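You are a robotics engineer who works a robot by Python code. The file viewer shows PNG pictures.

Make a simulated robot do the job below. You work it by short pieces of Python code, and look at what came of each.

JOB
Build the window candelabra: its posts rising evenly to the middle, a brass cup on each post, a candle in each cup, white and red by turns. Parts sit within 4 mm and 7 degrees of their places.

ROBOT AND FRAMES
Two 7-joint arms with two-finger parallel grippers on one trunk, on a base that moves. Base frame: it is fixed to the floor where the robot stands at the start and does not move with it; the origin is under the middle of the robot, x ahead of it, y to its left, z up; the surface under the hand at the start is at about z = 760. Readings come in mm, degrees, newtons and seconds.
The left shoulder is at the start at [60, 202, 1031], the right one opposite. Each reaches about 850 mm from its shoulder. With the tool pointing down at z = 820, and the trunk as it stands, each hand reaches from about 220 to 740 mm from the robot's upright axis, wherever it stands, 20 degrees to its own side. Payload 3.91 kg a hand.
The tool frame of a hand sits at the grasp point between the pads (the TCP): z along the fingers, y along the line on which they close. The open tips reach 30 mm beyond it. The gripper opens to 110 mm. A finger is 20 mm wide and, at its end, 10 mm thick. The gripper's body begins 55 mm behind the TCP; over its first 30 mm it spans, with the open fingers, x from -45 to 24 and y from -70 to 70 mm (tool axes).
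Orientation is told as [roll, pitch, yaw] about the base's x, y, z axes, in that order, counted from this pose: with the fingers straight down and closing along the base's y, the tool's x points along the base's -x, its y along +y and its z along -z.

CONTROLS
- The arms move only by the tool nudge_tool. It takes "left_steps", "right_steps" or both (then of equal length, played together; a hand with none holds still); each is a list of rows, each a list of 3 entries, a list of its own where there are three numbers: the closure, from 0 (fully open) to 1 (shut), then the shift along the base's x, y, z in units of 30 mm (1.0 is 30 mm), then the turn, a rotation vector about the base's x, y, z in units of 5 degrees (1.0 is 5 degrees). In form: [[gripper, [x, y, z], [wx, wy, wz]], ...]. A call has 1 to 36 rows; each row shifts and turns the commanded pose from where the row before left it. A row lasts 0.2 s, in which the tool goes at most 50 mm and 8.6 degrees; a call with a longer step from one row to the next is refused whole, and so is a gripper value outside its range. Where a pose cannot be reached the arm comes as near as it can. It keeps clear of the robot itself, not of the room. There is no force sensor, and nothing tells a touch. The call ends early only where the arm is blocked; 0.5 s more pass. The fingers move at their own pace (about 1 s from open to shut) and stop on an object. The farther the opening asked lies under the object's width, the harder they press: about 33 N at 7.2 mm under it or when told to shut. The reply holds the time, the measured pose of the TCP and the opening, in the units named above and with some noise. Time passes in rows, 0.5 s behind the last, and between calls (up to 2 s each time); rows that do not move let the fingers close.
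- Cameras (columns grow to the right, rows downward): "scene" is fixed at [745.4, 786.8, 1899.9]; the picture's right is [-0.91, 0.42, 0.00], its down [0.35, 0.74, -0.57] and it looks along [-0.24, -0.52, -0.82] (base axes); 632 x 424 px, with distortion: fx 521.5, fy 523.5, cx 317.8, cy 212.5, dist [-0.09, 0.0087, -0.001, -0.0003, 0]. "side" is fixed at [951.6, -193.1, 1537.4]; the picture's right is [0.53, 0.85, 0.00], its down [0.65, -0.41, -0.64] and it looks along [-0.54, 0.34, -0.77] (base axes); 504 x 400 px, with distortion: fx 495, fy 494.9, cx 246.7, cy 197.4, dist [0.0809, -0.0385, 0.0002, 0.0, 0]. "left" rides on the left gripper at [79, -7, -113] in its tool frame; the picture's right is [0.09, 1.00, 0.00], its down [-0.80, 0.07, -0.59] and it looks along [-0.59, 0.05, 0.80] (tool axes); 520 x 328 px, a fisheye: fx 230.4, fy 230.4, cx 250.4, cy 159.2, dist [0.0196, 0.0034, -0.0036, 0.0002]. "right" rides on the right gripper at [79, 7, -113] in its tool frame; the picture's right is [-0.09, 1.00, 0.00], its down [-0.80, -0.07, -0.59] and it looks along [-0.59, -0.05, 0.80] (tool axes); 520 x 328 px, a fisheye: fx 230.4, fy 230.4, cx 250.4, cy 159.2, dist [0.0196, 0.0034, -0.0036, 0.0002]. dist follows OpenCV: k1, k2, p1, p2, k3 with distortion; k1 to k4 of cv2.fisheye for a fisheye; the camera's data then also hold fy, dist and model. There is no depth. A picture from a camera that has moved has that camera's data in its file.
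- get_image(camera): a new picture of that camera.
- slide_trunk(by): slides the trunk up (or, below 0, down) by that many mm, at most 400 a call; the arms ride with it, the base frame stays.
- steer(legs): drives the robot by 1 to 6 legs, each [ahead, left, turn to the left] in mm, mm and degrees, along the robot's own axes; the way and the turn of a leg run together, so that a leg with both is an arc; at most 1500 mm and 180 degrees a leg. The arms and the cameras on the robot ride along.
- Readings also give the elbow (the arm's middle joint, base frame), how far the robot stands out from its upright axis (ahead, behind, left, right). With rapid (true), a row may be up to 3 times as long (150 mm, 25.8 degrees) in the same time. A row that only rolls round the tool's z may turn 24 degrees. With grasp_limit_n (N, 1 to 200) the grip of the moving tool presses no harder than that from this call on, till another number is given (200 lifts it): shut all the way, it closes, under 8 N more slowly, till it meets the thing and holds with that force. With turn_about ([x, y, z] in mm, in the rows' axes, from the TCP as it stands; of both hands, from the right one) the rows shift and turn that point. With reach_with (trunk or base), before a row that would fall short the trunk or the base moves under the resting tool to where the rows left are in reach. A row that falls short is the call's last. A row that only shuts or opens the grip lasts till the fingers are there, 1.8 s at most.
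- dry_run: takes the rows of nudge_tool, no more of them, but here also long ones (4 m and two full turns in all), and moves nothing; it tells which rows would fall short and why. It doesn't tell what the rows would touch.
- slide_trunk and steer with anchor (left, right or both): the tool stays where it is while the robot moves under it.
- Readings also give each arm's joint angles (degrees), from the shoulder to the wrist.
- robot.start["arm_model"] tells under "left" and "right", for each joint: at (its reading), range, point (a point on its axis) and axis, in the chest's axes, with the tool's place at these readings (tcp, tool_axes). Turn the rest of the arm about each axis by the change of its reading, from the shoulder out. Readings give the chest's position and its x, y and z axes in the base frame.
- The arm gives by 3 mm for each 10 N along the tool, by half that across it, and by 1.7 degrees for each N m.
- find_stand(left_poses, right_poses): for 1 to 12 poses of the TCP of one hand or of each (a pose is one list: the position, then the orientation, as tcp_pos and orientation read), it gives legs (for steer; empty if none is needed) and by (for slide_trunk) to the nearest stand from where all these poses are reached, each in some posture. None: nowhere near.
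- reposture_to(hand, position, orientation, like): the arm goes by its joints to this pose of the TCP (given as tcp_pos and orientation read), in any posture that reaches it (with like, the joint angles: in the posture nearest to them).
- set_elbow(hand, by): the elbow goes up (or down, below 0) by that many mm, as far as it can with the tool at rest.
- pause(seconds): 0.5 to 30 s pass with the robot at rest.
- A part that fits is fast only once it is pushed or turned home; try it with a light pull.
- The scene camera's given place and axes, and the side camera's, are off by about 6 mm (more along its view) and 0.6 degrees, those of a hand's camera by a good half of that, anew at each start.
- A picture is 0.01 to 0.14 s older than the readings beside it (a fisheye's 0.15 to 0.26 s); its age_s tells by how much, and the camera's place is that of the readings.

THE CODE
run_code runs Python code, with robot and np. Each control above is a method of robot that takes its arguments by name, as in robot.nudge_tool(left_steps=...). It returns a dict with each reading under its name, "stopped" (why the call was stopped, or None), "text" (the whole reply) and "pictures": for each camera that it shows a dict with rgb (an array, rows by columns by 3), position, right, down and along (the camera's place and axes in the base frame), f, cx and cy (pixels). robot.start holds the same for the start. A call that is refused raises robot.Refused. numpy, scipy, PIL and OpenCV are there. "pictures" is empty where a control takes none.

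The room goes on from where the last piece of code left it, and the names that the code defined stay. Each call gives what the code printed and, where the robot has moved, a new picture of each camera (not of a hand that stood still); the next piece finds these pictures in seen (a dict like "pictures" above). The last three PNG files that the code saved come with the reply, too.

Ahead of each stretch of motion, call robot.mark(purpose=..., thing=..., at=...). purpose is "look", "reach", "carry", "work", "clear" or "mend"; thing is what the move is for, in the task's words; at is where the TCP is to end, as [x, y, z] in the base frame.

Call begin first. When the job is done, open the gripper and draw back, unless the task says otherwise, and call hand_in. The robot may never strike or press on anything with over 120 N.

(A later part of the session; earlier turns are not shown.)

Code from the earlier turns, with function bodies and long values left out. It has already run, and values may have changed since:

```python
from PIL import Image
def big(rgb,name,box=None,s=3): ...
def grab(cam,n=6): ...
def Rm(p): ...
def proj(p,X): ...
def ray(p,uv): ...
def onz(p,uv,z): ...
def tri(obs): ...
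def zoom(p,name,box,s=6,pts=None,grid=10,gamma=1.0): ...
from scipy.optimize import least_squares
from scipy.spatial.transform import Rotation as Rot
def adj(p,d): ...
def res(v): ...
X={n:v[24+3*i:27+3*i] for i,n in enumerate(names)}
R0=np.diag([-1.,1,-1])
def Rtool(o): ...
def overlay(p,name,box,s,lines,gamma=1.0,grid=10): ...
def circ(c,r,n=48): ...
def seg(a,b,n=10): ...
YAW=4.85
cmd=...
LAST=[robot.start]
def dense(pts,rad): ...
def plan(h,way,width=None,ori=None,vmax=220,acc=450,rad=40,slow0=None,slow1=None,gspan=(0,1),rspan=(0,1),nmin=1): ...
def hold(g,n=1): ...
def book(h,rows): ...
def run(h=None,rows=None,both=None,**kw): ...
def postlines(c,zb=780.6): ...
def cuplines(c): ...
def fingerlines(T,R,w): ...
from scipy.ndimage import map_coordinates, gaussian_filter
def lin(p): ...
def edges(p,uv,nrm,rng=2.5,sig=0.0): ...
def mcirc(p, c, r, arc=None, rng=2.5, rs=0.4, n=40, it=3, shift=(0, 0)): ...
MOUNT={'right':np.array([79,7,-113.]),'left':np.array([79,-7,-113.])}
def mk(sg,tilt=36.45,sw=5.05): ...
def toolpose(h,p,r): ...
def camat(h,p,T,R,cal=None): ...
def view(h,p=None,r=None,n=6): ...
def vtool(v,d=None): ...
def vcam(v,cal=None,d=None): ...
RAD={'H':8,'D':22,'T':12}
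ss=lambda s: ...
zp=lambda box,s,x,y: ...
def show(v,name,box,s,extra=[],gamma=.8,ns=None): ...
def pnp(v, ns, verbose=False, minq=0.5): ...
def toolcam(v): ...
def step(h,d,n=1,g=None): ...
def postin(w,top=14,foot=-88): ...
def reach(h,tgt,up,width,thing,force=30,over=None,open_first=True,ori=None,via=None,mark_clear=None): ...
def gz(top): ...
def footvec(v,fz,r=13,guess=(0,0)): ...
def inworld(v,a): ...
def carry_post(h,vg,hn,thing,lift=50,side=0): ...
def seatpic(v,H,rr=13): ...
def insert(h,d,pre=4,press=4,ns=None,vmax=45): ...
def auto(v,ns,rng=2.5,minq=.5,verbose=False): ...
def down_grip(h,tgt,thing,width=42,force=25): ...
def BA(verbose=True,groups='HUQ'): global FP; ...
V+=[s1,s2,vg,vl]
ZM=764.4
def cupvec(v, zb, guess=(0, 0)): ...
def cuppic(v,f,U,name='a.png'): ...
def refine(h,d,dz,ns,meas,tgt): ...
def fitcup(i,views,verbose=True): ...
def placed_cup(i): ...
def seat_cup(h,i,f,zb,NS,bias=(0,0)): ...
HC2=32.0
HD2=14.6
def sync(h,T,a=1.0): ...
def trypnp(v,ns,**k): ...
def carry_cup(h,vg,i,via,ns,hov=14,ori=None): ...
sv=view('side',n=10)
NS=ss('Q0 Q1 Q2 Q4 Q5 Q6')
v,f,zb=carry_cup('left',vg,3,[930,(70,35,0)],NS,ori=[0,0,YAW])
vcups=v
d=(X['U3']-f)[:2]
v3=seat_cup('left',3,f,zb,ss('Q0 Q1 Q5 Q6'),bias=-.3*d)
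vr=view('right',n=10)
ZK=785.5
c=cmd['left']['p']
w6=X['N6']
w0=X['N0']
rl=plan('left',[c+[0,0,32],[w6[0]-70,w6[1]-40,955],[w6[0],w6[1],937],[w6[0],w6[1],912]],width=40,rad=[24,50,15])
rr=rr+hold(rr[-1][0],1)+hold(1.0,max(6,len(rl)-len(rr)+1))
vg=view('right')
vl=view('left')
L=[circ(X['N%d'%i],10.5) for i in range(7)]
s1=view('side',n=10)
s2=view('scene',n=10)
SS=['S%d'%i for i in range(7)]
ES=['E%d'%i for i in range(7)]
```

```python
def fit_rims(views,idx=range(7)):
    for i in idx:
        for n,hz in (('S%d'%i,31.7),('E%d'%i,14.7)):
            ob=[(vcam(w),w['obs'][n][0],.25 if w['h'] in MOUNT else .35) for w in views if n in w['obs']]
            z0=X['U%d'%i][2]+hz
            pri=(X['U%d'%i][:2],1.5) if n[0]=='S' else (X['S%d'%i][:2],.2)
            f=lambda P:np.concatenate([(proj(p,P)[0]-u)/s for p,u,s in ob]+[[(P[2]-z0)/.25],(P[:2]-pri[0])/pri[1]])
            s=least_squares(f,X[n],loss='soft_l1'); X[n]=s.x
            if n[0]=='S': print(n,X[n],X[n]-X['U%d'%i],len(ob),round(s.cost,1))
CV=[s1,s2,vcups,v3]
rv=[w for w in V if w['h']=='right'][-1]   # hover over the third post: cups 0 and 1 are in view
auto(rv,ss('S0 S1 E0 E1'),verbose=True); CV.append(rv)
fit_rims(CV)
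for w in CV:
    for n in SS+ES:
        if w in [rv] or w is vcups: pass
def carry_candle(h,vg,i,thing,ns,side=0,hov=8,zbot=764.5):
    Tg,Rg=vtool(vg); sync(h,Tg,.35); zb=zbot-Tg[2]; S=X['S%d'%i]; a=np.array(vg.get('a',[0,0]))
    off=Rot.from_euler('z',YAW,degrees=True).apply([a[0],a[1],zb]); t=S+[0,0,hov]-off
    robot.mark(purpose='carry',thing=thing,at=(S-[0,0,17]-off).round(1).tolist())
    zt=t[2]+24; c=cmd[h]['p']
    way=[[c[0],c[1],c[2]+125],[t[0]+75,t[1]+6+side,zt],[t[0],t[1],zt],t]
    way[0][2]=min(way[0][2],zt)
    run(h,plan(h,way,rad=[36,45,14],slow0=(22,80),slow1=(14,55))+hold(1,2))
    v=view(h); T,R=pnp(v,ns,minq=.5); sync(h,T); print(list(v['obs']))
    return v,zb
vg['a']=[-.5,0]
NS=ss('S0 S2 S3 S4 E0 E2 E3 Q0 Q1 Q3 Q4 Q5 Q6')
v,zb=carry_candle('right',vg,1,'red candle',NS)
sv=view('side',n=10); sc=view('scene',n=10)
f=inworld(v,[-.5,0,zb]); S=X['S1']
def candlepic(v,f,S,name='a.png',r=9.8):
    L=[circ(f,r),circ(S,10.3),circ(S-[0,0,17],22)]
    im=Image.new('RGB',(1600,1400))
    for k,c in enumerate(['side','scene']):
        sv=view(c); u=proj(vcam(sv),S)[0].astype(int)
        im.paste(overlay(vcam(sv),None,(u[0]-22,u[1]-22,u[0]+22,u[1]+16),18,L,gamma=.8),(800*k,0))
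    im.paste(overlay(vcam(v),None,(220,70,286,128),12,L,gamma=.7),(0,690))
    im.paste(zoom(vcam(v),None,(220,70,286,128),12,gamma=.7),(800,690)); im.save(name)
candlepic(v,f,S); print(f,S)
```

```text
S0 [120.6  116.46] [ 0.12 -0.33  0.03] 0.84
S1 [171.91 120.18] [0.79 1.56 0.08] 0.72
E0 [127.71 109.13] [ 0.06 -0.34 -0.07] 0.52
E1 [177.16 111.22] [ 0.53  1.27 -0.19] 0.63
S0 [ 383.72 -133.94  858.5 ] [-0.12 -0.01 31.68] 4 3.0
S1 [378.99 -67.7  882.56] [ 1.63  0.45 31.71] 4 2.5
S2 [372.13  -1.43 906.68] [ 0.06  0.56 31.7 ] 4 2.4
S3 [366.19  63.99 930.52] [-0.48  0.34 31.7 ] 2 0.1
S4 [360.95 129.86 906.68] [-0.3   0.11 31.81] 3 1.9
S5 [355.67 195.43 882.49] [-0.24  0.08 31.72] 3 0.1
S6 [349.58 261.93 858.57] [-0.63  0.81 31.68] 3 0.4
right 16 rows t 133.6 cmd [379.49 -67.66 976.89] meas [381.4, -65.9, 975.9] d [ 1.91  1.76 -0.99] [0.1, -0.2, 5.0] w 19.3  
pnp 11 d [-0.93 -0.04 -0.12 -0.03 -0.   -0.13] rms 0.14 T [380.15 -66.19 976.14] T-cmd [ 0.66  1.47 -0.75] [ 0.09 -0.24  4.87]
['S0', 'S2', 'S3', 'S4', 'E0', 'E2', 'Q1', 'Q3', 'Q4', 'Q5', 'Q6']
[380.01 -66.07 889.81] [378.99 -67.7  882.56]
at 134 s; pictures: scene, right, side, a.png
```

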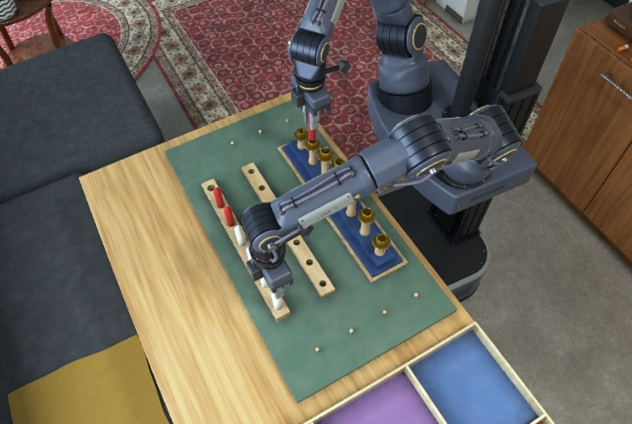

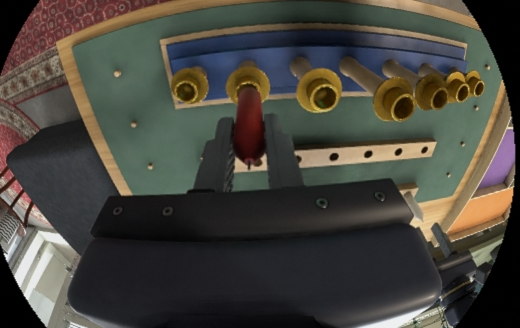

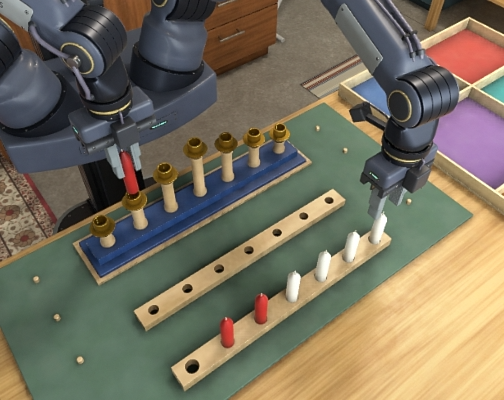

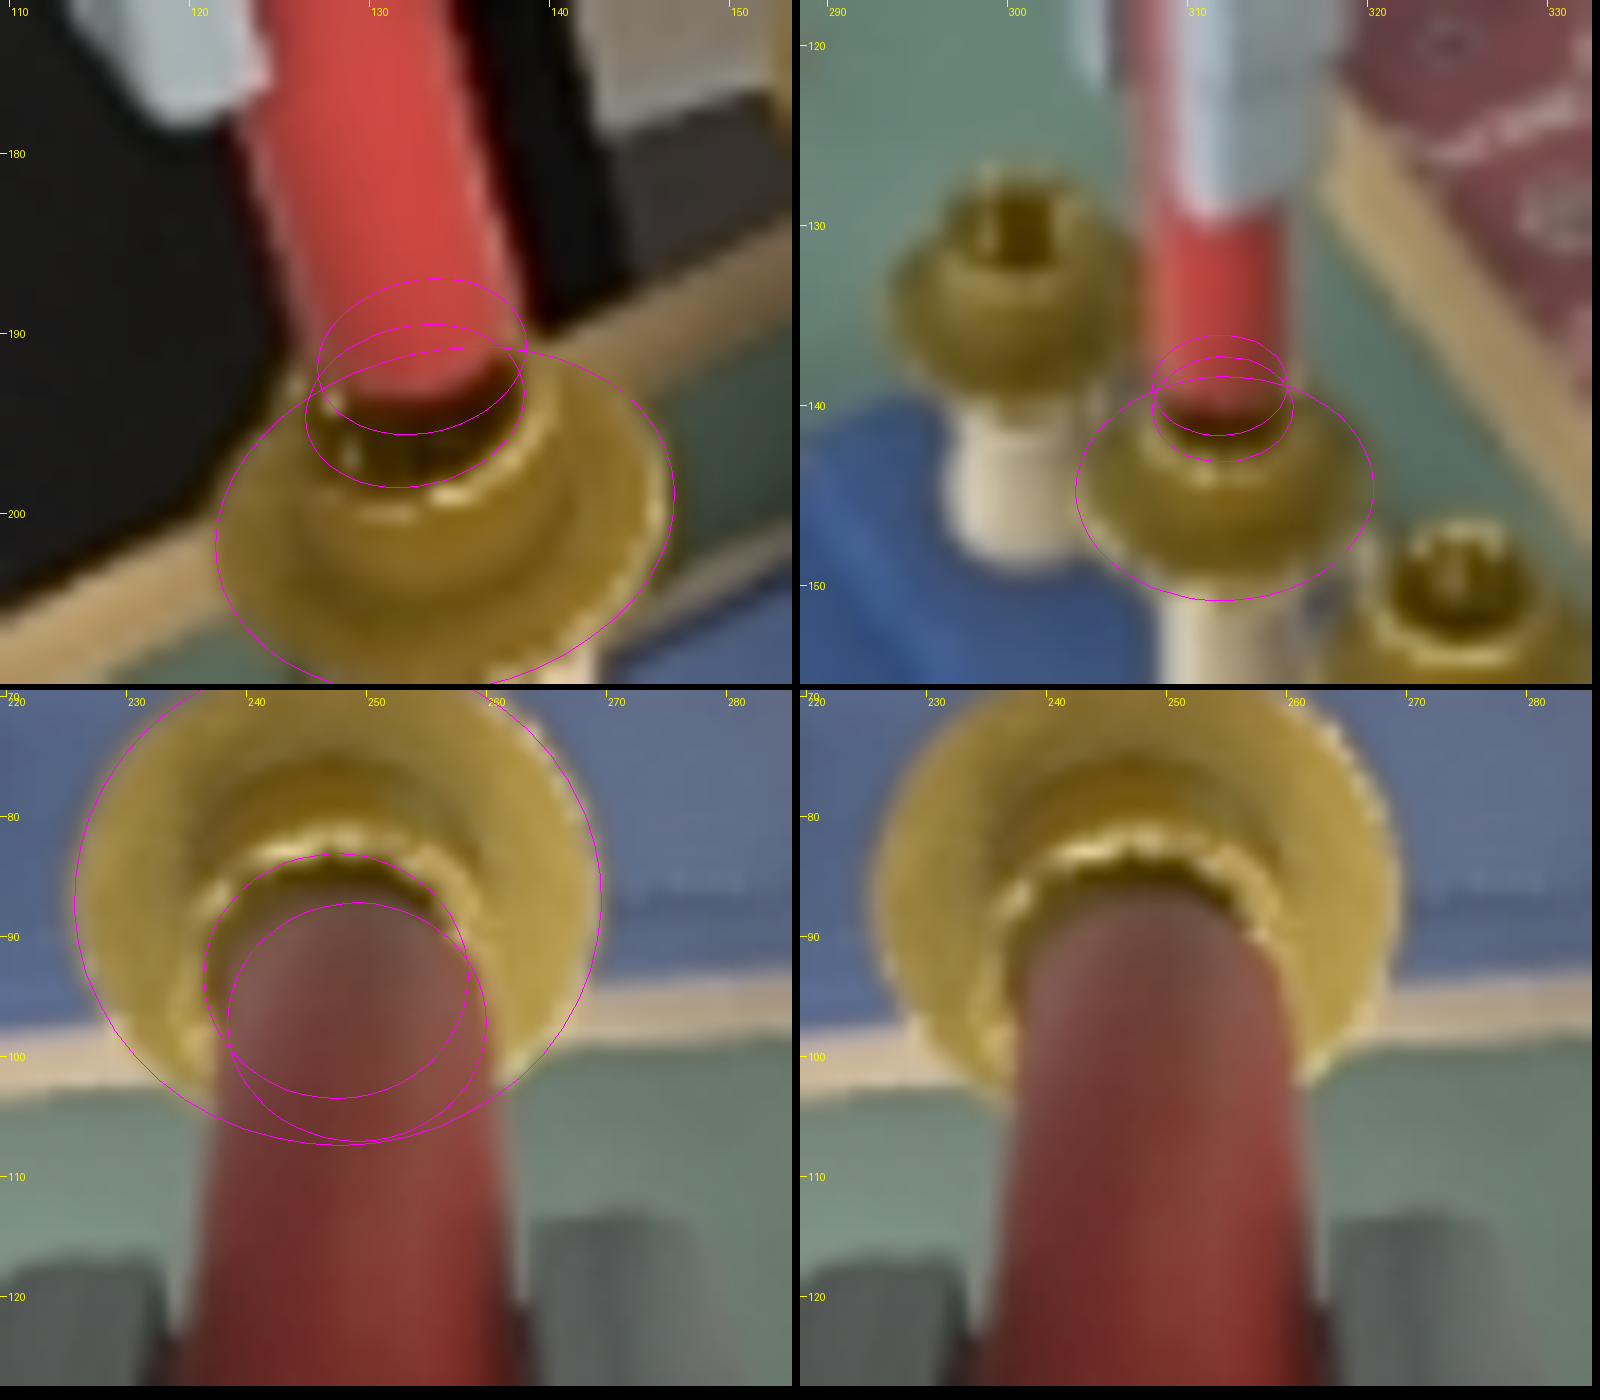

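```python
def candle_pts(p,P,ax,r,hs):
    # silhouette points and the near arc of the bottom edge
    d=p['position']-P; d=d-ax*(d@ax); D=np.linalg.norm(d); e1=d/D; e2=np.cross(ax,e1); al=np.arccos(r/D)
    pts=[];tg=[]
    for s in (-1,1):
        q=r*(np.cos(al)*e1+s*np.sin(al)*e2)
        for hh in hs: pts.append(P+q+ax*hh); tg.append(ax)
    for t in np.radians(np.linspace(-60,60,13)):
        pts.append(P+r*(np.cos(t)*e1+np.sin(t)*e2)); tg.append(-np.sin(t)*e1+np.cos(t)*e2)
    pts=np.array(pts); uv=proj(p,pts); t2=proj(p,pts+.1*np.array(tg))-uv
    n=np.stack([t2[:,1],-t2[:,0]],1); n/=np.linalg.norm(n,axis=1)[:,None]
    ctr=proj(p,np.array([P+ax*hh for hh in list(hs)*2]+[P]*13)); n*=np.sign(((uv-ctr)*n).sum(1))[:,None]
    return uv,n
def fit_candle(v,others,P0,top,zsd=3.,r=9.9):
    # top: a point on the axis near the grip (world); the axis goes from P through it
    ps=[vcam(v)]+[vcam(w) for w in others]; HS=[np.linspace(3,34,9)]+[np.linspace(3,26,8)]*len(others)
    z=np.r_[P0,np.zeros(len(ps))]
    AX=lambda P:(top-P)/np.linalg.norm(top-P)
    for it in range(4):
        M=[]
        for k,p in enumerate(ps):
            uv,n=candle_pts(p,z[:3],AX(z[:3]),r,HS[k]); uv=uv+n*z[3+k]
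            off,g=edges(p,uv,n,2.5 if it==0 else 1.5); M.append((uv+n*off[:,None],n,np.clip(g/.12,0,1)))
        def res(z):
            o=[]
            for k,p in enumerate(ps):
                uv,n=candle_pts(p,z[:3],AX(z[:3]),r,HS[k]); m,n0,w=M[k]
                o.append((((uv-m)*n0).sum(1)+z[3+k])*w/(.3 if k==0 else .4))
            return np.concatenate(o+[z[3:]/.3,[(z[2]-P0[2])/zsd]])
        s=least_squares(res,z,loss='cauchy'); z=s.x
    sd=np.sqrt(np.diag(np.linalg.inv(s.jac.T@s.jac)))[:3]
    print('candle foot',z[:3],'px',z[3:],'sd',sd)
    return z[:3]
def topvec(v,zt):
    p=toolcam(v); u,x,q,sd=mcirc(p,[-.5,0,zt],2.6,rng=2.5,rs=.5); a=onz(p,u,zt)[0]; print('top',a,x,round(q,2)); return a
Tg=vtool(vg)[0]; zt=860.5-Tg[2]
topvec(vg,zt); at=topvec(v,zt)
top=inworld(v,at)
fit_candle(v,[sv],f+[-1.5,0,1.5],top); fit_candle(v,[sc],f+[-1.5,0,1.5],top)
f=fit_candle(v,[sv,sc],f+[-1.5,0,1.5],top)
T,R=vtool(v); a=(R@R0).T@(f-T); print('in hand',a,'rack z',Tg[2]+a[2])
def rim_here(v,i):
    p=vcam(v); E=X['E%d'%i]; u,x,q,sd=mcirc(p,E,22.2,arc=(0,125),rng=2,rs=.2); e=onz(p,u,E[2])[0]
    S=X['S%d'%i]; print('dish here',e,'map rim',S,round(q,2),x)
    return e
e=rim_here(v,1); candlepic(v,f,S); print(S-f)
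```

```text
top [-0.45 -0.04  9.67] [-0.07  0.07  0.27] 0.7
top [-0.51 -0.06  9.67] [-0.1  -0.    0.19] 0.7
candle foot [378.   -65.99 893.63] px [-0.08  0.2 ] sd [0.2  0.11 0.38]
candle foot [380.38 -66.05 885.72] px [ 0.02 -0.01] sd [0.33 0.13 0.77]
candle foot [379.99 -66.16 884.62] px [ 0.05  0.24 -0.1 ] sd [0.26 0.13 0.51]
in hand [ -0.55  -0.1  -91.52] rack z 759.3051117508188
dish here [378.76 -67.73 865.43] map rim [378.99 -67.7  882.56] 0.72 [-0.03 -0.07 -0.04]
[-1.   -1.54 -2.05]
at 134 s; pictures: a.png
```

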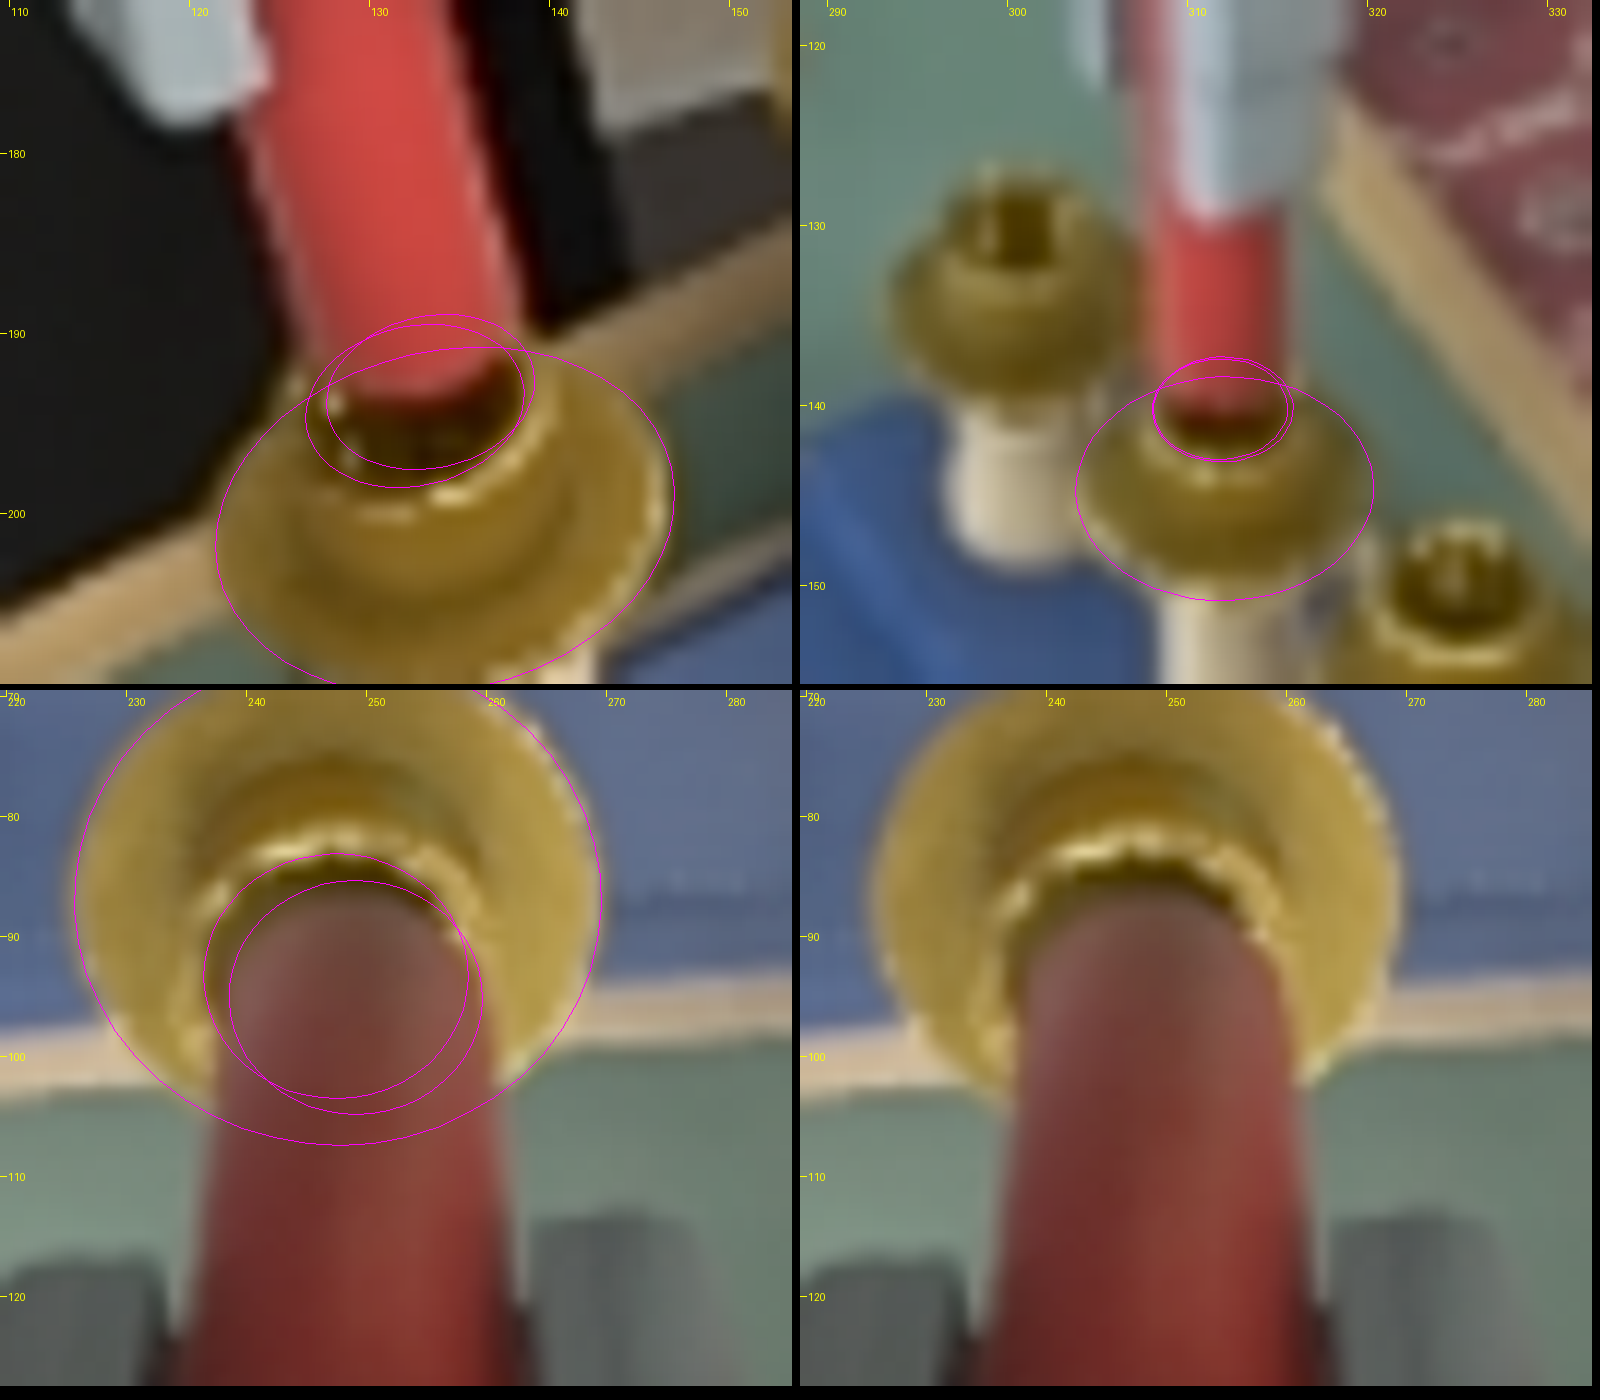

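```python
def cimg(p,col):
    I=lin(p)
    if col=='red': return (I[...,0]-I[...,1])+.6*(I[...,2]-I[...,1]).clip(-.2,0.0)+.0*I[...,0]
    return I[...,2]
def cedges(p,uv,nrm,col,rng):
    C=cimg(p,col); t=np.arange(-rng-1,rng+1.01,0.25); xy=uv[:,None,:]+t[None,:,None]*nrm[:,None,:]
    Vv=map_coordinates(C,[xy[...,1],xy[...,0]],order=3,mode='nearest')
    G=Vv[:,:-6]-Vv[:,6:]; tg=t[3:-3]; i0=(G*np.exp(-.5*(tg/(1.5*rng))**2)).argmax(1); i=np.clip(i0,1,len(tg)-2); a=np.arange(len(uv))
    y0,y1,y2=G[a,i-1],G[a,i],G[a,i+1]
    return tg[i]+.25*np.clip(.5*(y0-y2)/(y0-2*y1+y2-1e-9),-1,1), y1.clip(0)*(i0==i)
def fit_candle(v,others,P0,top,col,zsd=3.,r=9.9):
    ps=[vcam(v)]+[vcam(w) for w in others]; HS=[np.linspace(3,34,9)]+[np.linspace(3,24,8)]*len(others)
    z=np.r_[P0,np.zeros(len(ps))]; AX=lambda P:(top-P)/np.linalg.norm(top-P)
    for it in range(4):
        M=[]
        for k,p in enumerate(ps):
            uv,n=candle_pts(p,z[:3],AX(z[:3]),r,HS[k]); uv=uv+n*z[3+k]
            off,g=cedges(p,uv,n,col,2.5 if it==0 else 1.5); M.append((uv+n*off[:,None],n,np.clip(g/.06,0,1)))
        def res(z):
            o=[]
            for k,p in enumerate(ps):
                uv,n=candle_pts(p,z[:3],AX(z[:3]),r,HS[k]); m,n0,w=M[k]
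                o.append((((uv-m)*n0).sum(1)+z[3+k])*w/(.35 if k==0 else .45))
            return np.concatenate(o+[z[3:]/.2,[(z[2]-P0[2])/zsd]])
        s=least_squares(res,z,loss='soft_l1'); z=s.x
    print('candle foot',z[:3],'px',z[3:],'cost',round(s.cost,1))
    return z[:3]
P=np.array([378.2,-66,893])
fit_candle(v,[sv],P,top,'red'); fit_candle(v,[sc],P,top,'red'); f=fit_candle(v,[sv,sc],P,top,'red')
a=(R@R0).T@(f-T); print('in hand',a,'rack z',Tg[2]+a[2]); candlepic(v,f,S); print(S-f)
ax=(top-f)/np.linalg.norm(top-f); print(np.degrees(ax[:2]))
im=Image.new('RGB',(1600,800))
for k,w in enumerate([sv,sc]):
    p=vcam(w); u=proj(p,f)[0].astype(int); uv,n=candle_pts(p,f,ax,9.9,np.linspace(3,70,15))
    im.paste(zoom(p,None,(u[0]-25,u[1]-38,u[0]+25,u[1]+12),16,pts=uv),(800*k,0))
im.save('b.png')
```

```text
candle foot [378.23 -65.98 893.58] px [ 0.04 -0.08] cost 12.1
candle foot [378.98 -66.14 892.47] px [ 0.16 -0.43] cost 18.6
candle foot [378.66 -66.05 893.57] px [ 0.14 -0.15 -0.32] cost 25.2
in hand [ -1.82   0.14 -82.56] rack z 768.265223812324
[  0.32  -1.65 -11.01]
[ 0.59 -0.16]
at 134 s; pictures: a.png, b.png
```

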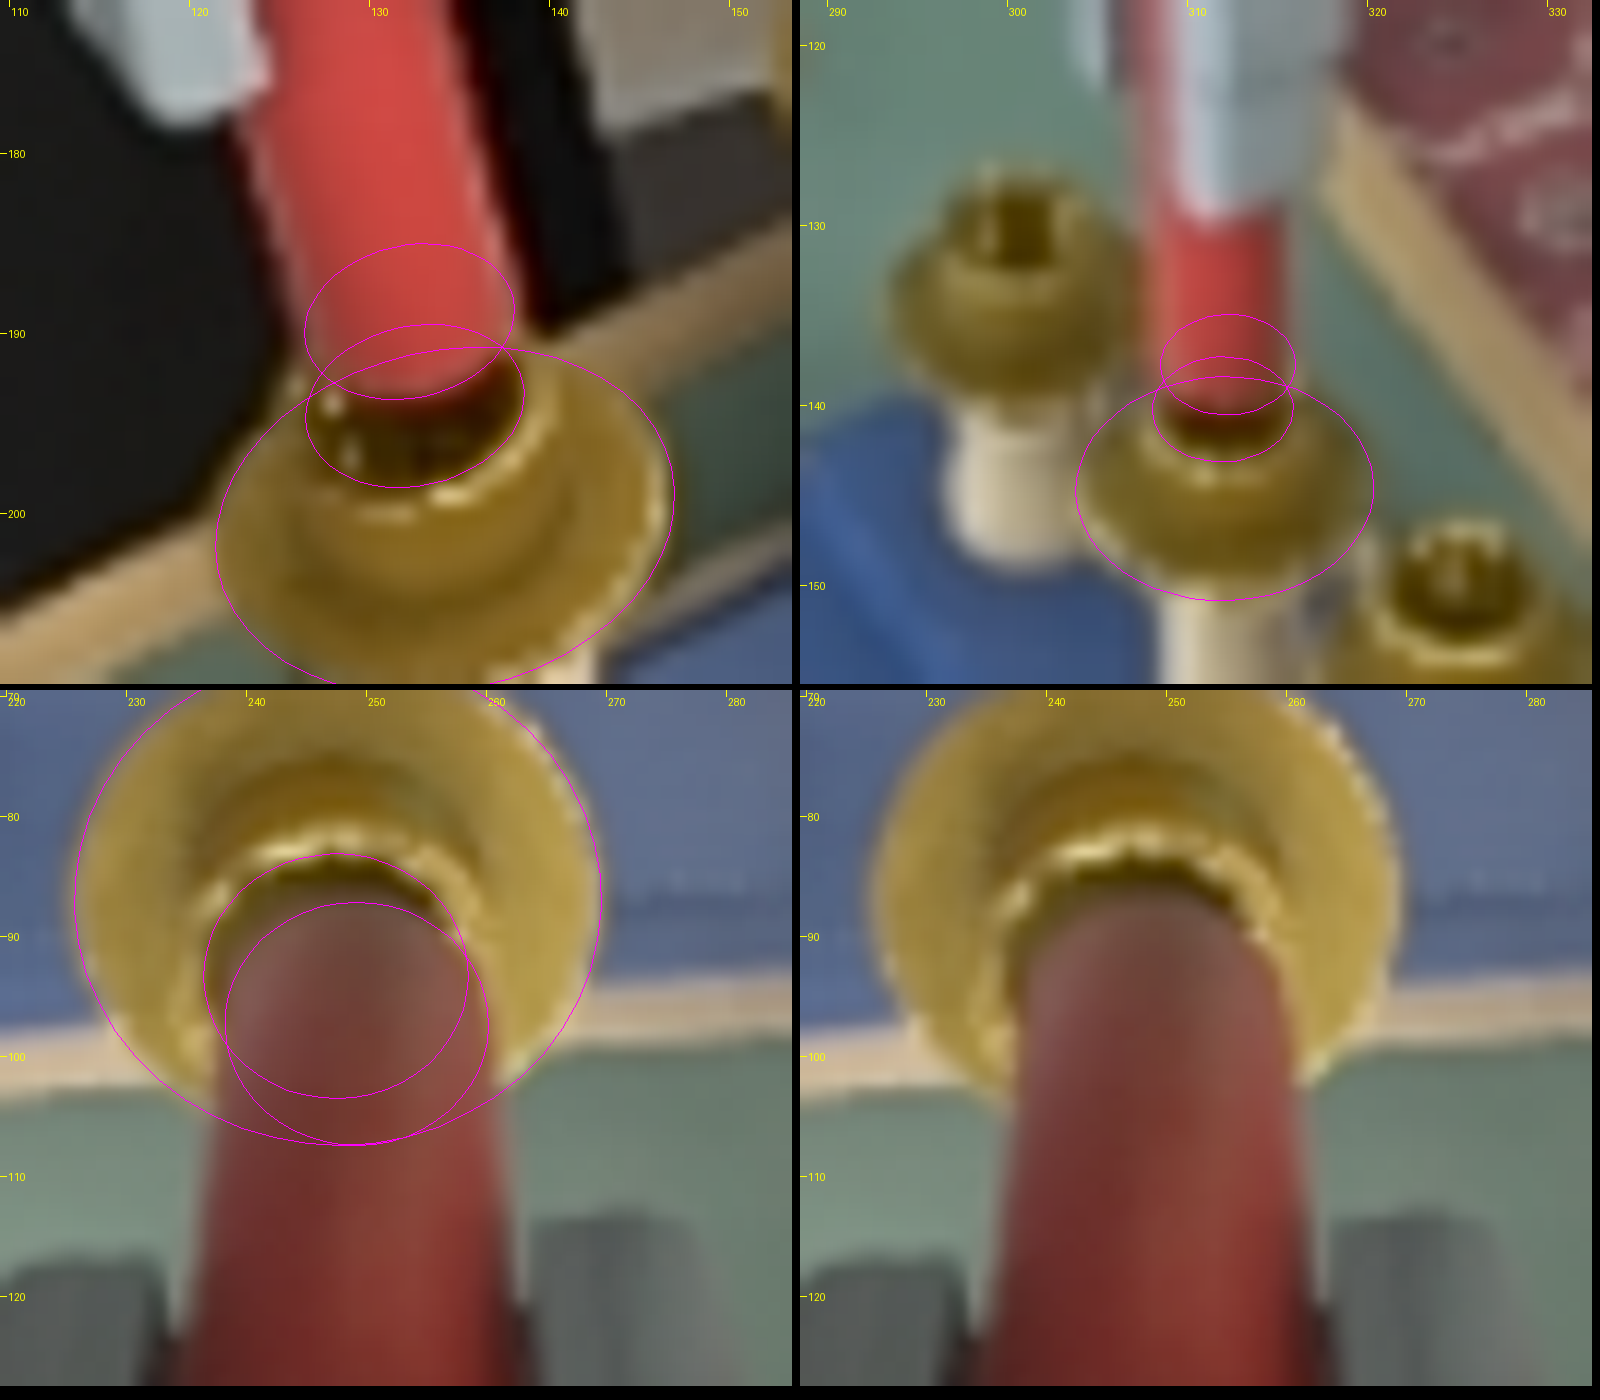

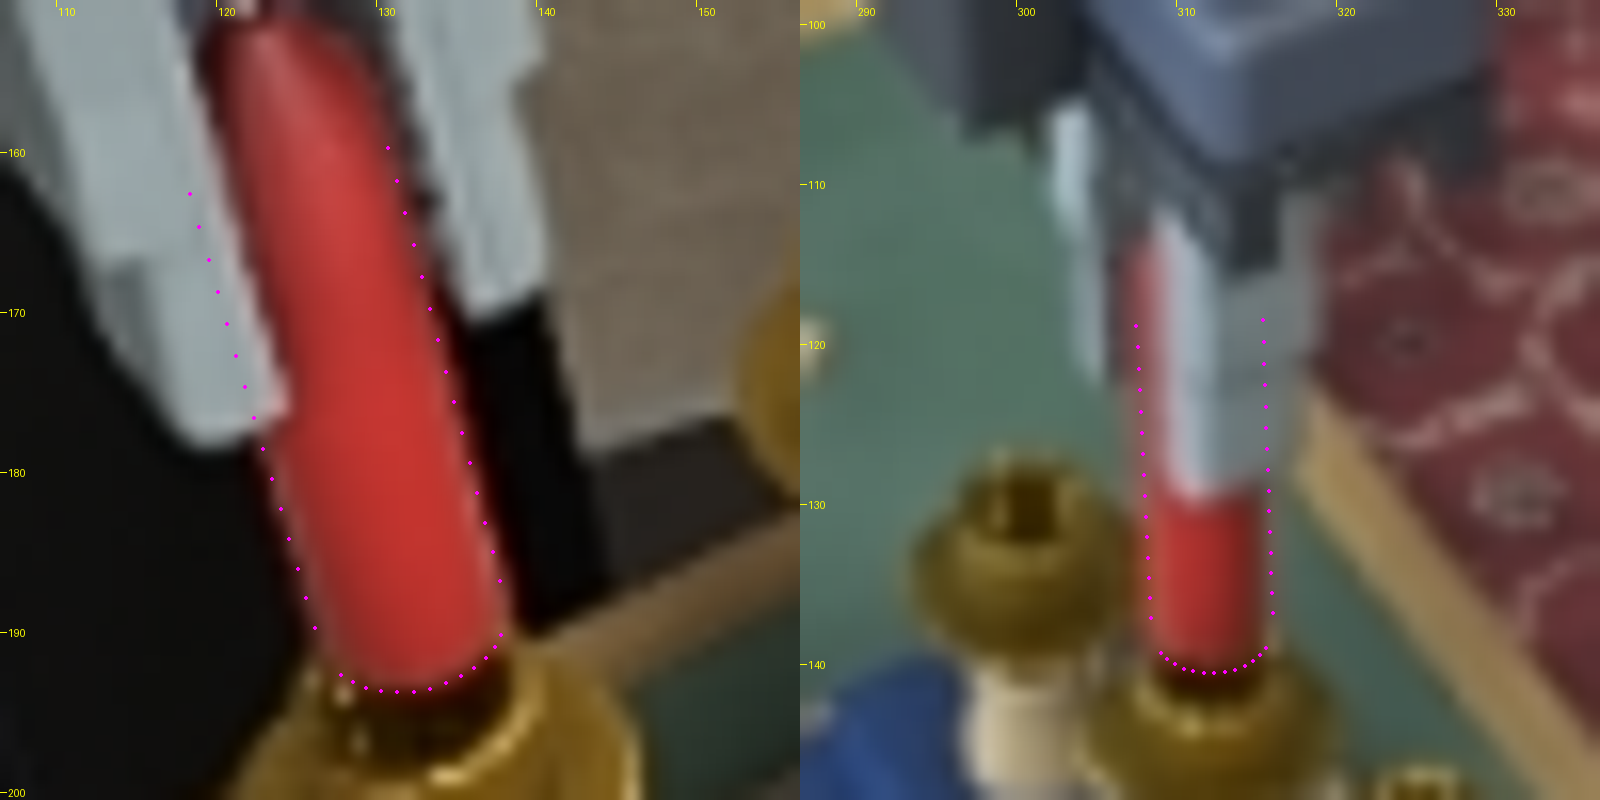

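```python
c=cmd['right']['p'].copy()
rows=plan('right',[c+[-.1,-1.25,-5],c+[-.1,-1.25,-28.5]],vmax=35,rad=2)+hold(1,2)
r=run('right',rows)
v2=view('right'); T2,R2=pnp(v2,NS); print('went down',c[2]-T2[2]); topvec(v2,zt)
candlepic(v2,inworld(v2,a),S)
```

```text
right 7 rows t 135.1 cmd [380.05 -67.44 947.64] meas [380.3, -66.8, 948.7] d [0.25 0.64 1.06] [0.0, -0.3, 4.9] w 19.3  
pnp 11 d [ 0.83 -0.29  0.2  -0.01  0.04 -0.07] rms 0.12 T [381.35 -67.1  949.07] T-cmd [1.3  0.34 1.43] [ 0.02 -0.28  4.83]
went down 27.067326801460013
top [-0.54  0.06  9.67] [ 0.1  -0.07  0.19] 0.73
at 135 s; pictures: scene, right, side, a.png
```

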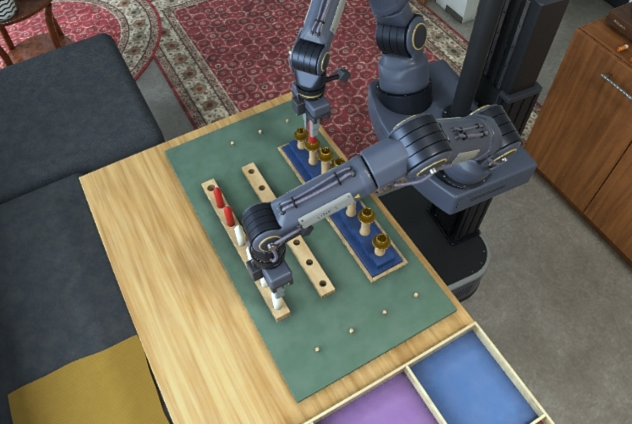

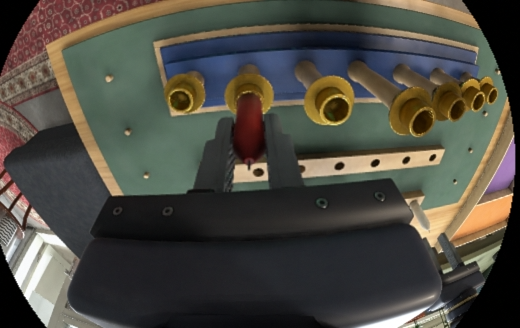

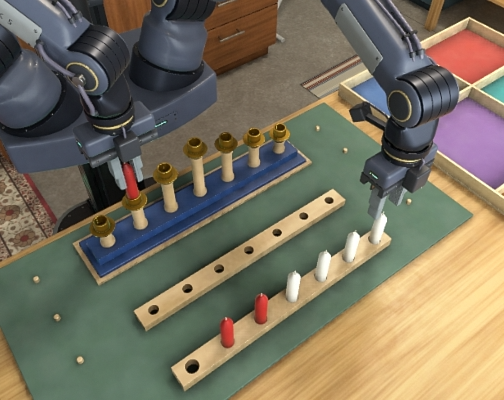

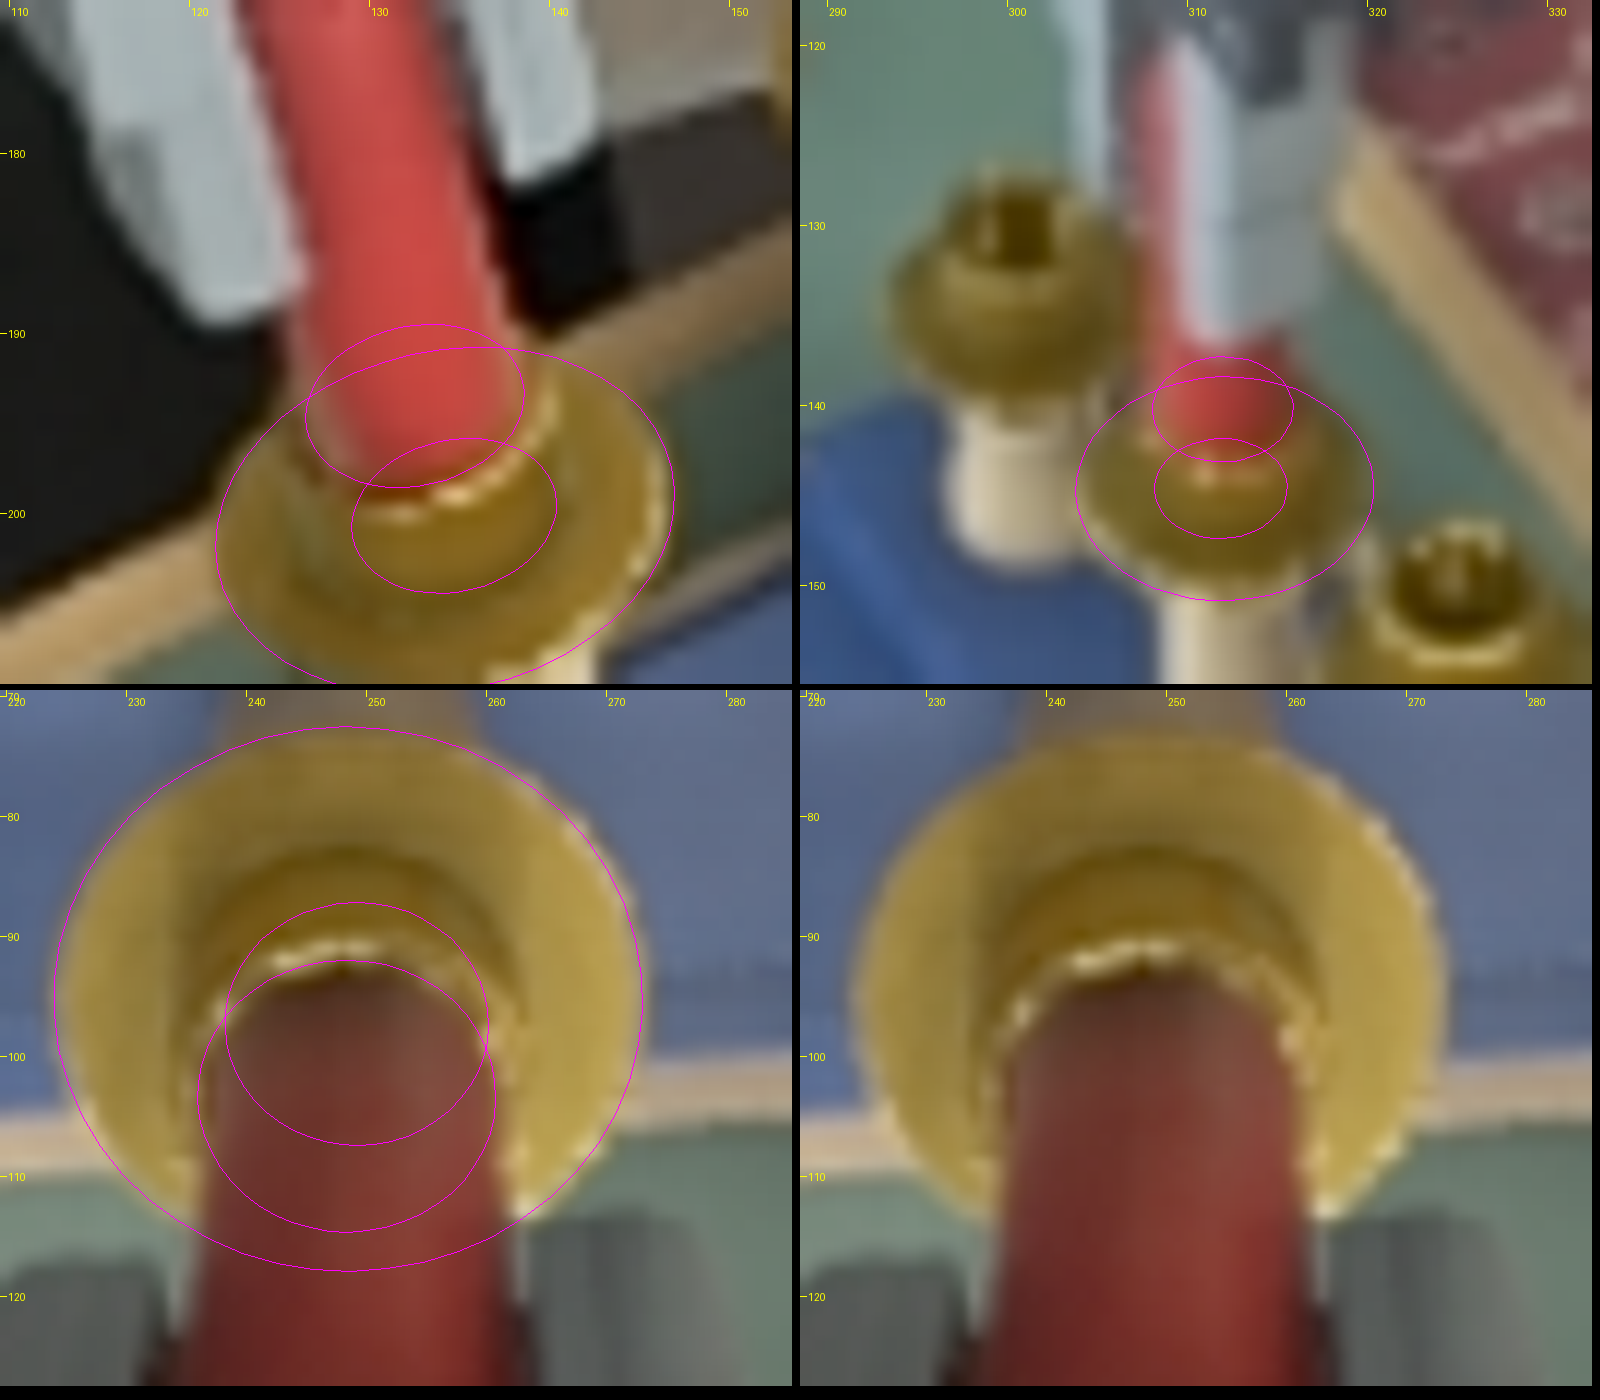

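```python
robot.mark(purpose='work',thing='red candle',at=[380,-67.5,949])
r=run('right',step('right',[-.5,0,-3],1)+hold(1,2))
v2b=view('right'); T3,R3=pnp(v2b,NS); print('moved',T3-T2); topvec(v2b,zt)
```

```text
right 3 rows t 136.1 cmd [379.55 -67.44 944.64] meas [380.2, -66.6, 948.7] d [0.65 0.84 4.06] [0.0, -0.3, 4.9] w 19.3  
pnp 11 d [ 0.3  -0.44  0.2   0.01 -0.08 -0.05] rms 0.11 T [380.7  -67.04 949.04] T-cmd [1.15 0.4  4.4 ] [ 0.03 -0.44  4.86]
moved [-0.64  0.06 -0.03]
top [-0.46  0.12  9.67] [0.21 0.04 0.15] 0.73
at 136 s; pictures: scene, side
```

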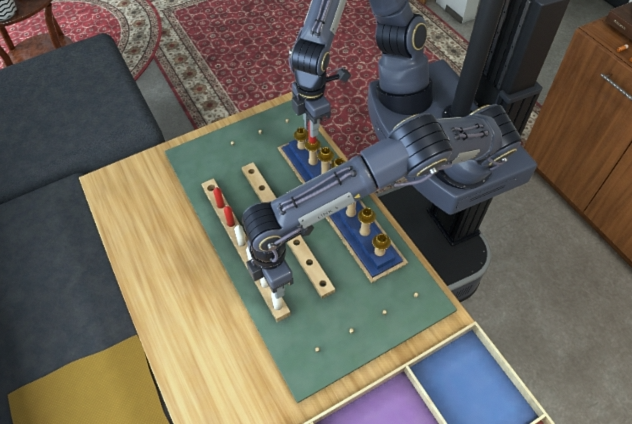

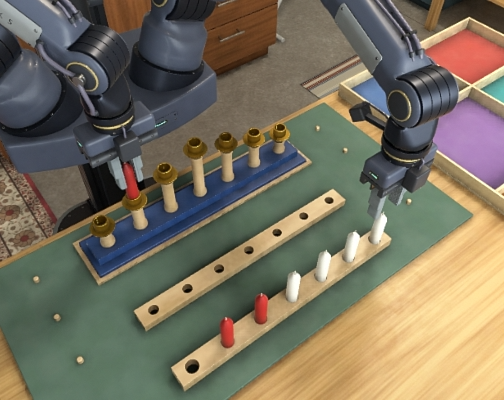

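```python
UX=np.array([np.cos(np.radians(YAW)),np.sin(np.radians(YAW)),0])
def release_candle(h,thing,ease=0):
    robot.mark(purpose='clear',thing=thing,at=(cmd[h]['p']+60*UX+[0,0,12]).round(1).tolist())
    run(h,(step(h,[0,0,ease],1) if ease else [])+hold(1-40/110))
    v=view(h); return v
def fetch_rows(h,k,over=905,bias=(0,0,0),out=True):
    c=cmd[h]['p']; t=np.array([*X['N%d'%k][:2],850.])+bias
    way=([c+75*UX+[0,0,14]] if out else [])+[[t[0],t[1],over+18],t]
    return plan(h,way,width=38,rad=([35] if out else [])+[28],slow0=(15,90),slow1=(30,90))+hold(1.0),t
v3=release_candle('right','red candle',ease=4)
T,R=pnp(v3,NS); sync('right',T,.6); topvec(v3,zt)
rows,t=fetch_rows('right',3,bias=(-.6,0,0)); print(robot.dry_run(right_steps=rows)['text'])
robot.mark(purpose='reach',thing='white candle',at=t.round(1).tolist())
r=run('right',rows,grasp_limit_n=15)
def pnpN(v,ks):
    p=vcam(v)
    for k in ks:
        n='N%d'%k; uv=proj(p,X[n])[0]
        if 10<uv[0]<510:
            u,x,q,sd=mcirc(p,X[n],10.6,arc=(0,80),rs=.15); print(n,x,round(q,2))
vg=view('right'); pnpN(vg,[1,2,4,5]); Tg=vtool(vg)[0]; print(Tg); topvec(vg,860.5-Tg[2])
overlay(vcam(vg),'a.png',(100,60,420,200),5,[circ(X['N%d'%i],10.5) for i in range(7)],gamma=.8)
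```

```text
right 2 rows t 137.0 cmd [379.55 -67.44 948.64] meas [379.4, -67.2, 948.5] d [-0.15  0.24 -0.14] [0.2, 0.0, 4.8] w 40.1  
pnp 12 d [ 0.67  0.31  0.21 -0.01 -0.07  0.04] rms 0.11 T [380.41 -67.3  948.45] T-cmd [ 0.86  0.14 -0.19] [ 0.21 -0.07  4.85]
top [-0.45  0.39  9.67] [0.7  0.02 0.25] 0.59
right hand would fall short: row 9 (row 9: joint 4 at its end (1 is at the shoulder); short by 7.0 mm and 0.0 degrees; no clear posture reaches the last pose from here; it does with the base 100.0 mm ahead and 0.0 to the left; it does with the tool turned by [11.0, -10.0, 0.0] degrees about the base axes; with reach_with the robot looks for a place from which the rows are in reach)
right 13 rows t 139.5 cmd [645.41  86.75 850.  ] meas [641.4, 81.5, 910.5] d [-4.01 -5.25 60.5 ] [-0.2, 0.4, 4.9] w 39.3  
N1 [0.26 0.06 0.08] 0.9
N2 [ 0.45 -0.08  0.01] 0.88
N4 [ 0.47 -0.14  0.11] 0.82
N5 [ 0.57 -0.21  0.09] 0.82
[641.73  81.92 910.64]
top [  1.73  -0.27 -50.14] [-0.09  2.6   0.75] 0.32
at 140 s; pictures: scene, right, side, a.png
```

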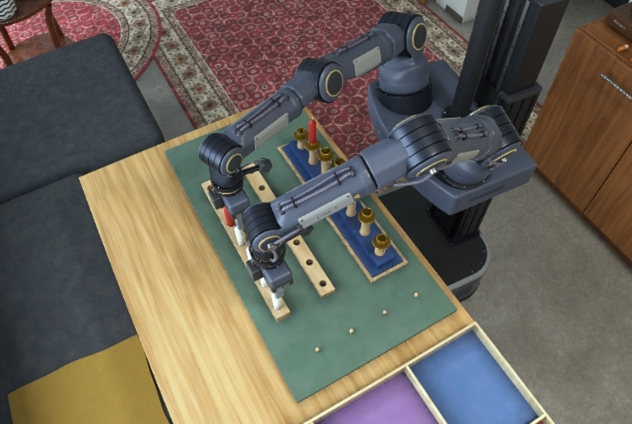

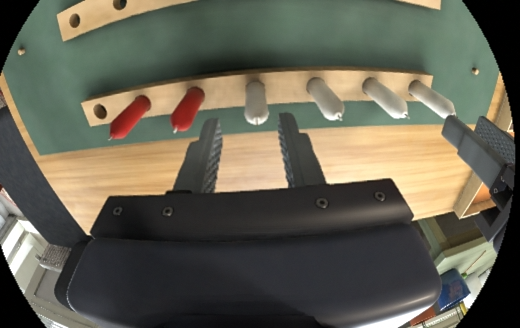

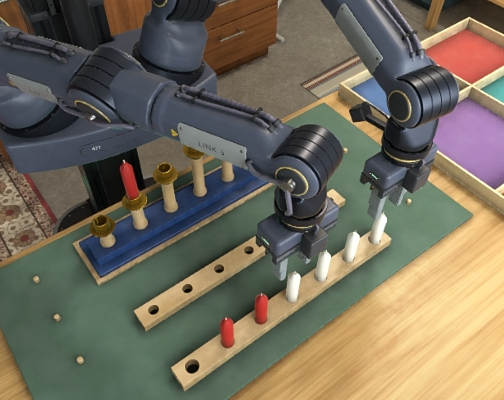

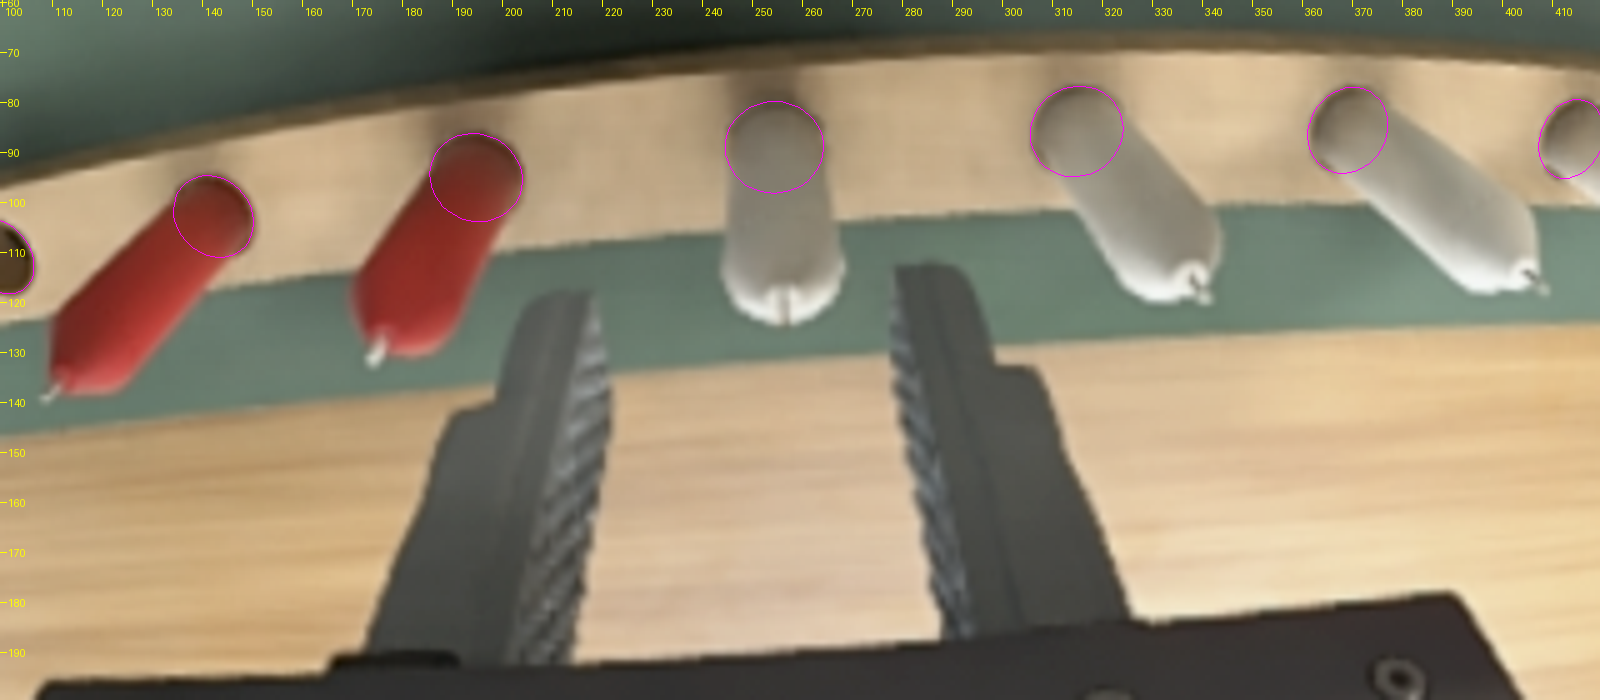

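```python
print(LAST[0]['text'])
print(robot.dry_run(right_steps=hold(0.65))['text'])
cmd['right']['g']=1-39/110; cmd['right']['p']=Tg.copy()
t=np.array([*X['N1'][:2],850.])
rows=plan('right',[[t[0]-4,t[1]+5,918],[t[0],t[1],903]],width=38,rad=15)
chk=robot.dry_run(right_steps=rows+step('right',[0,0,-53],3))['text']; print(chk)
assert 'every row' in chk
robot.mark(purpose='reach',thing='red candle',at=t.round(1).tolist())
r=run('right',rows+hold(rows[-1][0],1))
vr=view('right'); pnpN(vr,[0,2,3]); T=vtool(vr)[0]; print(T)
```

```text
t: 139.5
left_tcp_pos: [629.2, 280.1, 911.6]
left_orientation: [0.1, 0.0, 4.7]
left_gripper_width: 39.7
left_joint angles: [3.6, 53.8, 0.6, 54.0, -22.3, 72.2, 8.5]
left_elbow: [331.8, 286.5, 1214.8]
right_tcp_pos: [641.4, 81.5, 910.5]
right_orientation: [-0.2, 0.4, 4.9]
right_gripper_width: 39.3
right_joint angles: [-25.9, 88.3, 1.5, 6.2, -19.0, 94.6, 21.2]
right_elbow: [362.9, -67.3, 1092.6]
right hand out of reach, approached as far as the arm can: row 9 (row 9: joint 4 at its end (1 is at the shoulder); short by 11.0 mm and 0.0 degrees)
right joints allow a turn about the tool's z of: [150.0, -190.0]
trunk travel left (down, up): [-475.0, 115.0]
robot x, y, heading: [0.1, 0.9, 0.1]
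stands out: [693.0, 287.0, 365.0, 287.0]
chest position: [-0.1, 12.8, 1031.9]
chest axes: [[1.0, -0.0003, 0.0005], [0.0003, 0.9999, -0.0109], [-0.0005, 0.0109, 0.9999]]
every row is in reach
every row is in reach
right 7 rows t 141.8 cmd [656.91 -44.53 903.  ] meas [654.4, -46.8, 904.7] d [-2.51 -2.27  1.7 ] [0.1, -0.1, 4.9] w 38.3  
N0 [-0.78  0.29  0.05] 0.94
N2 [ 0.1  -0.11  0.  ] 0.83
N3 [ 0.66 -0.15  0.09] 0.68
[654.29 -46.55 904.2 ]
at 142 s; pictures: scene, right, side
```

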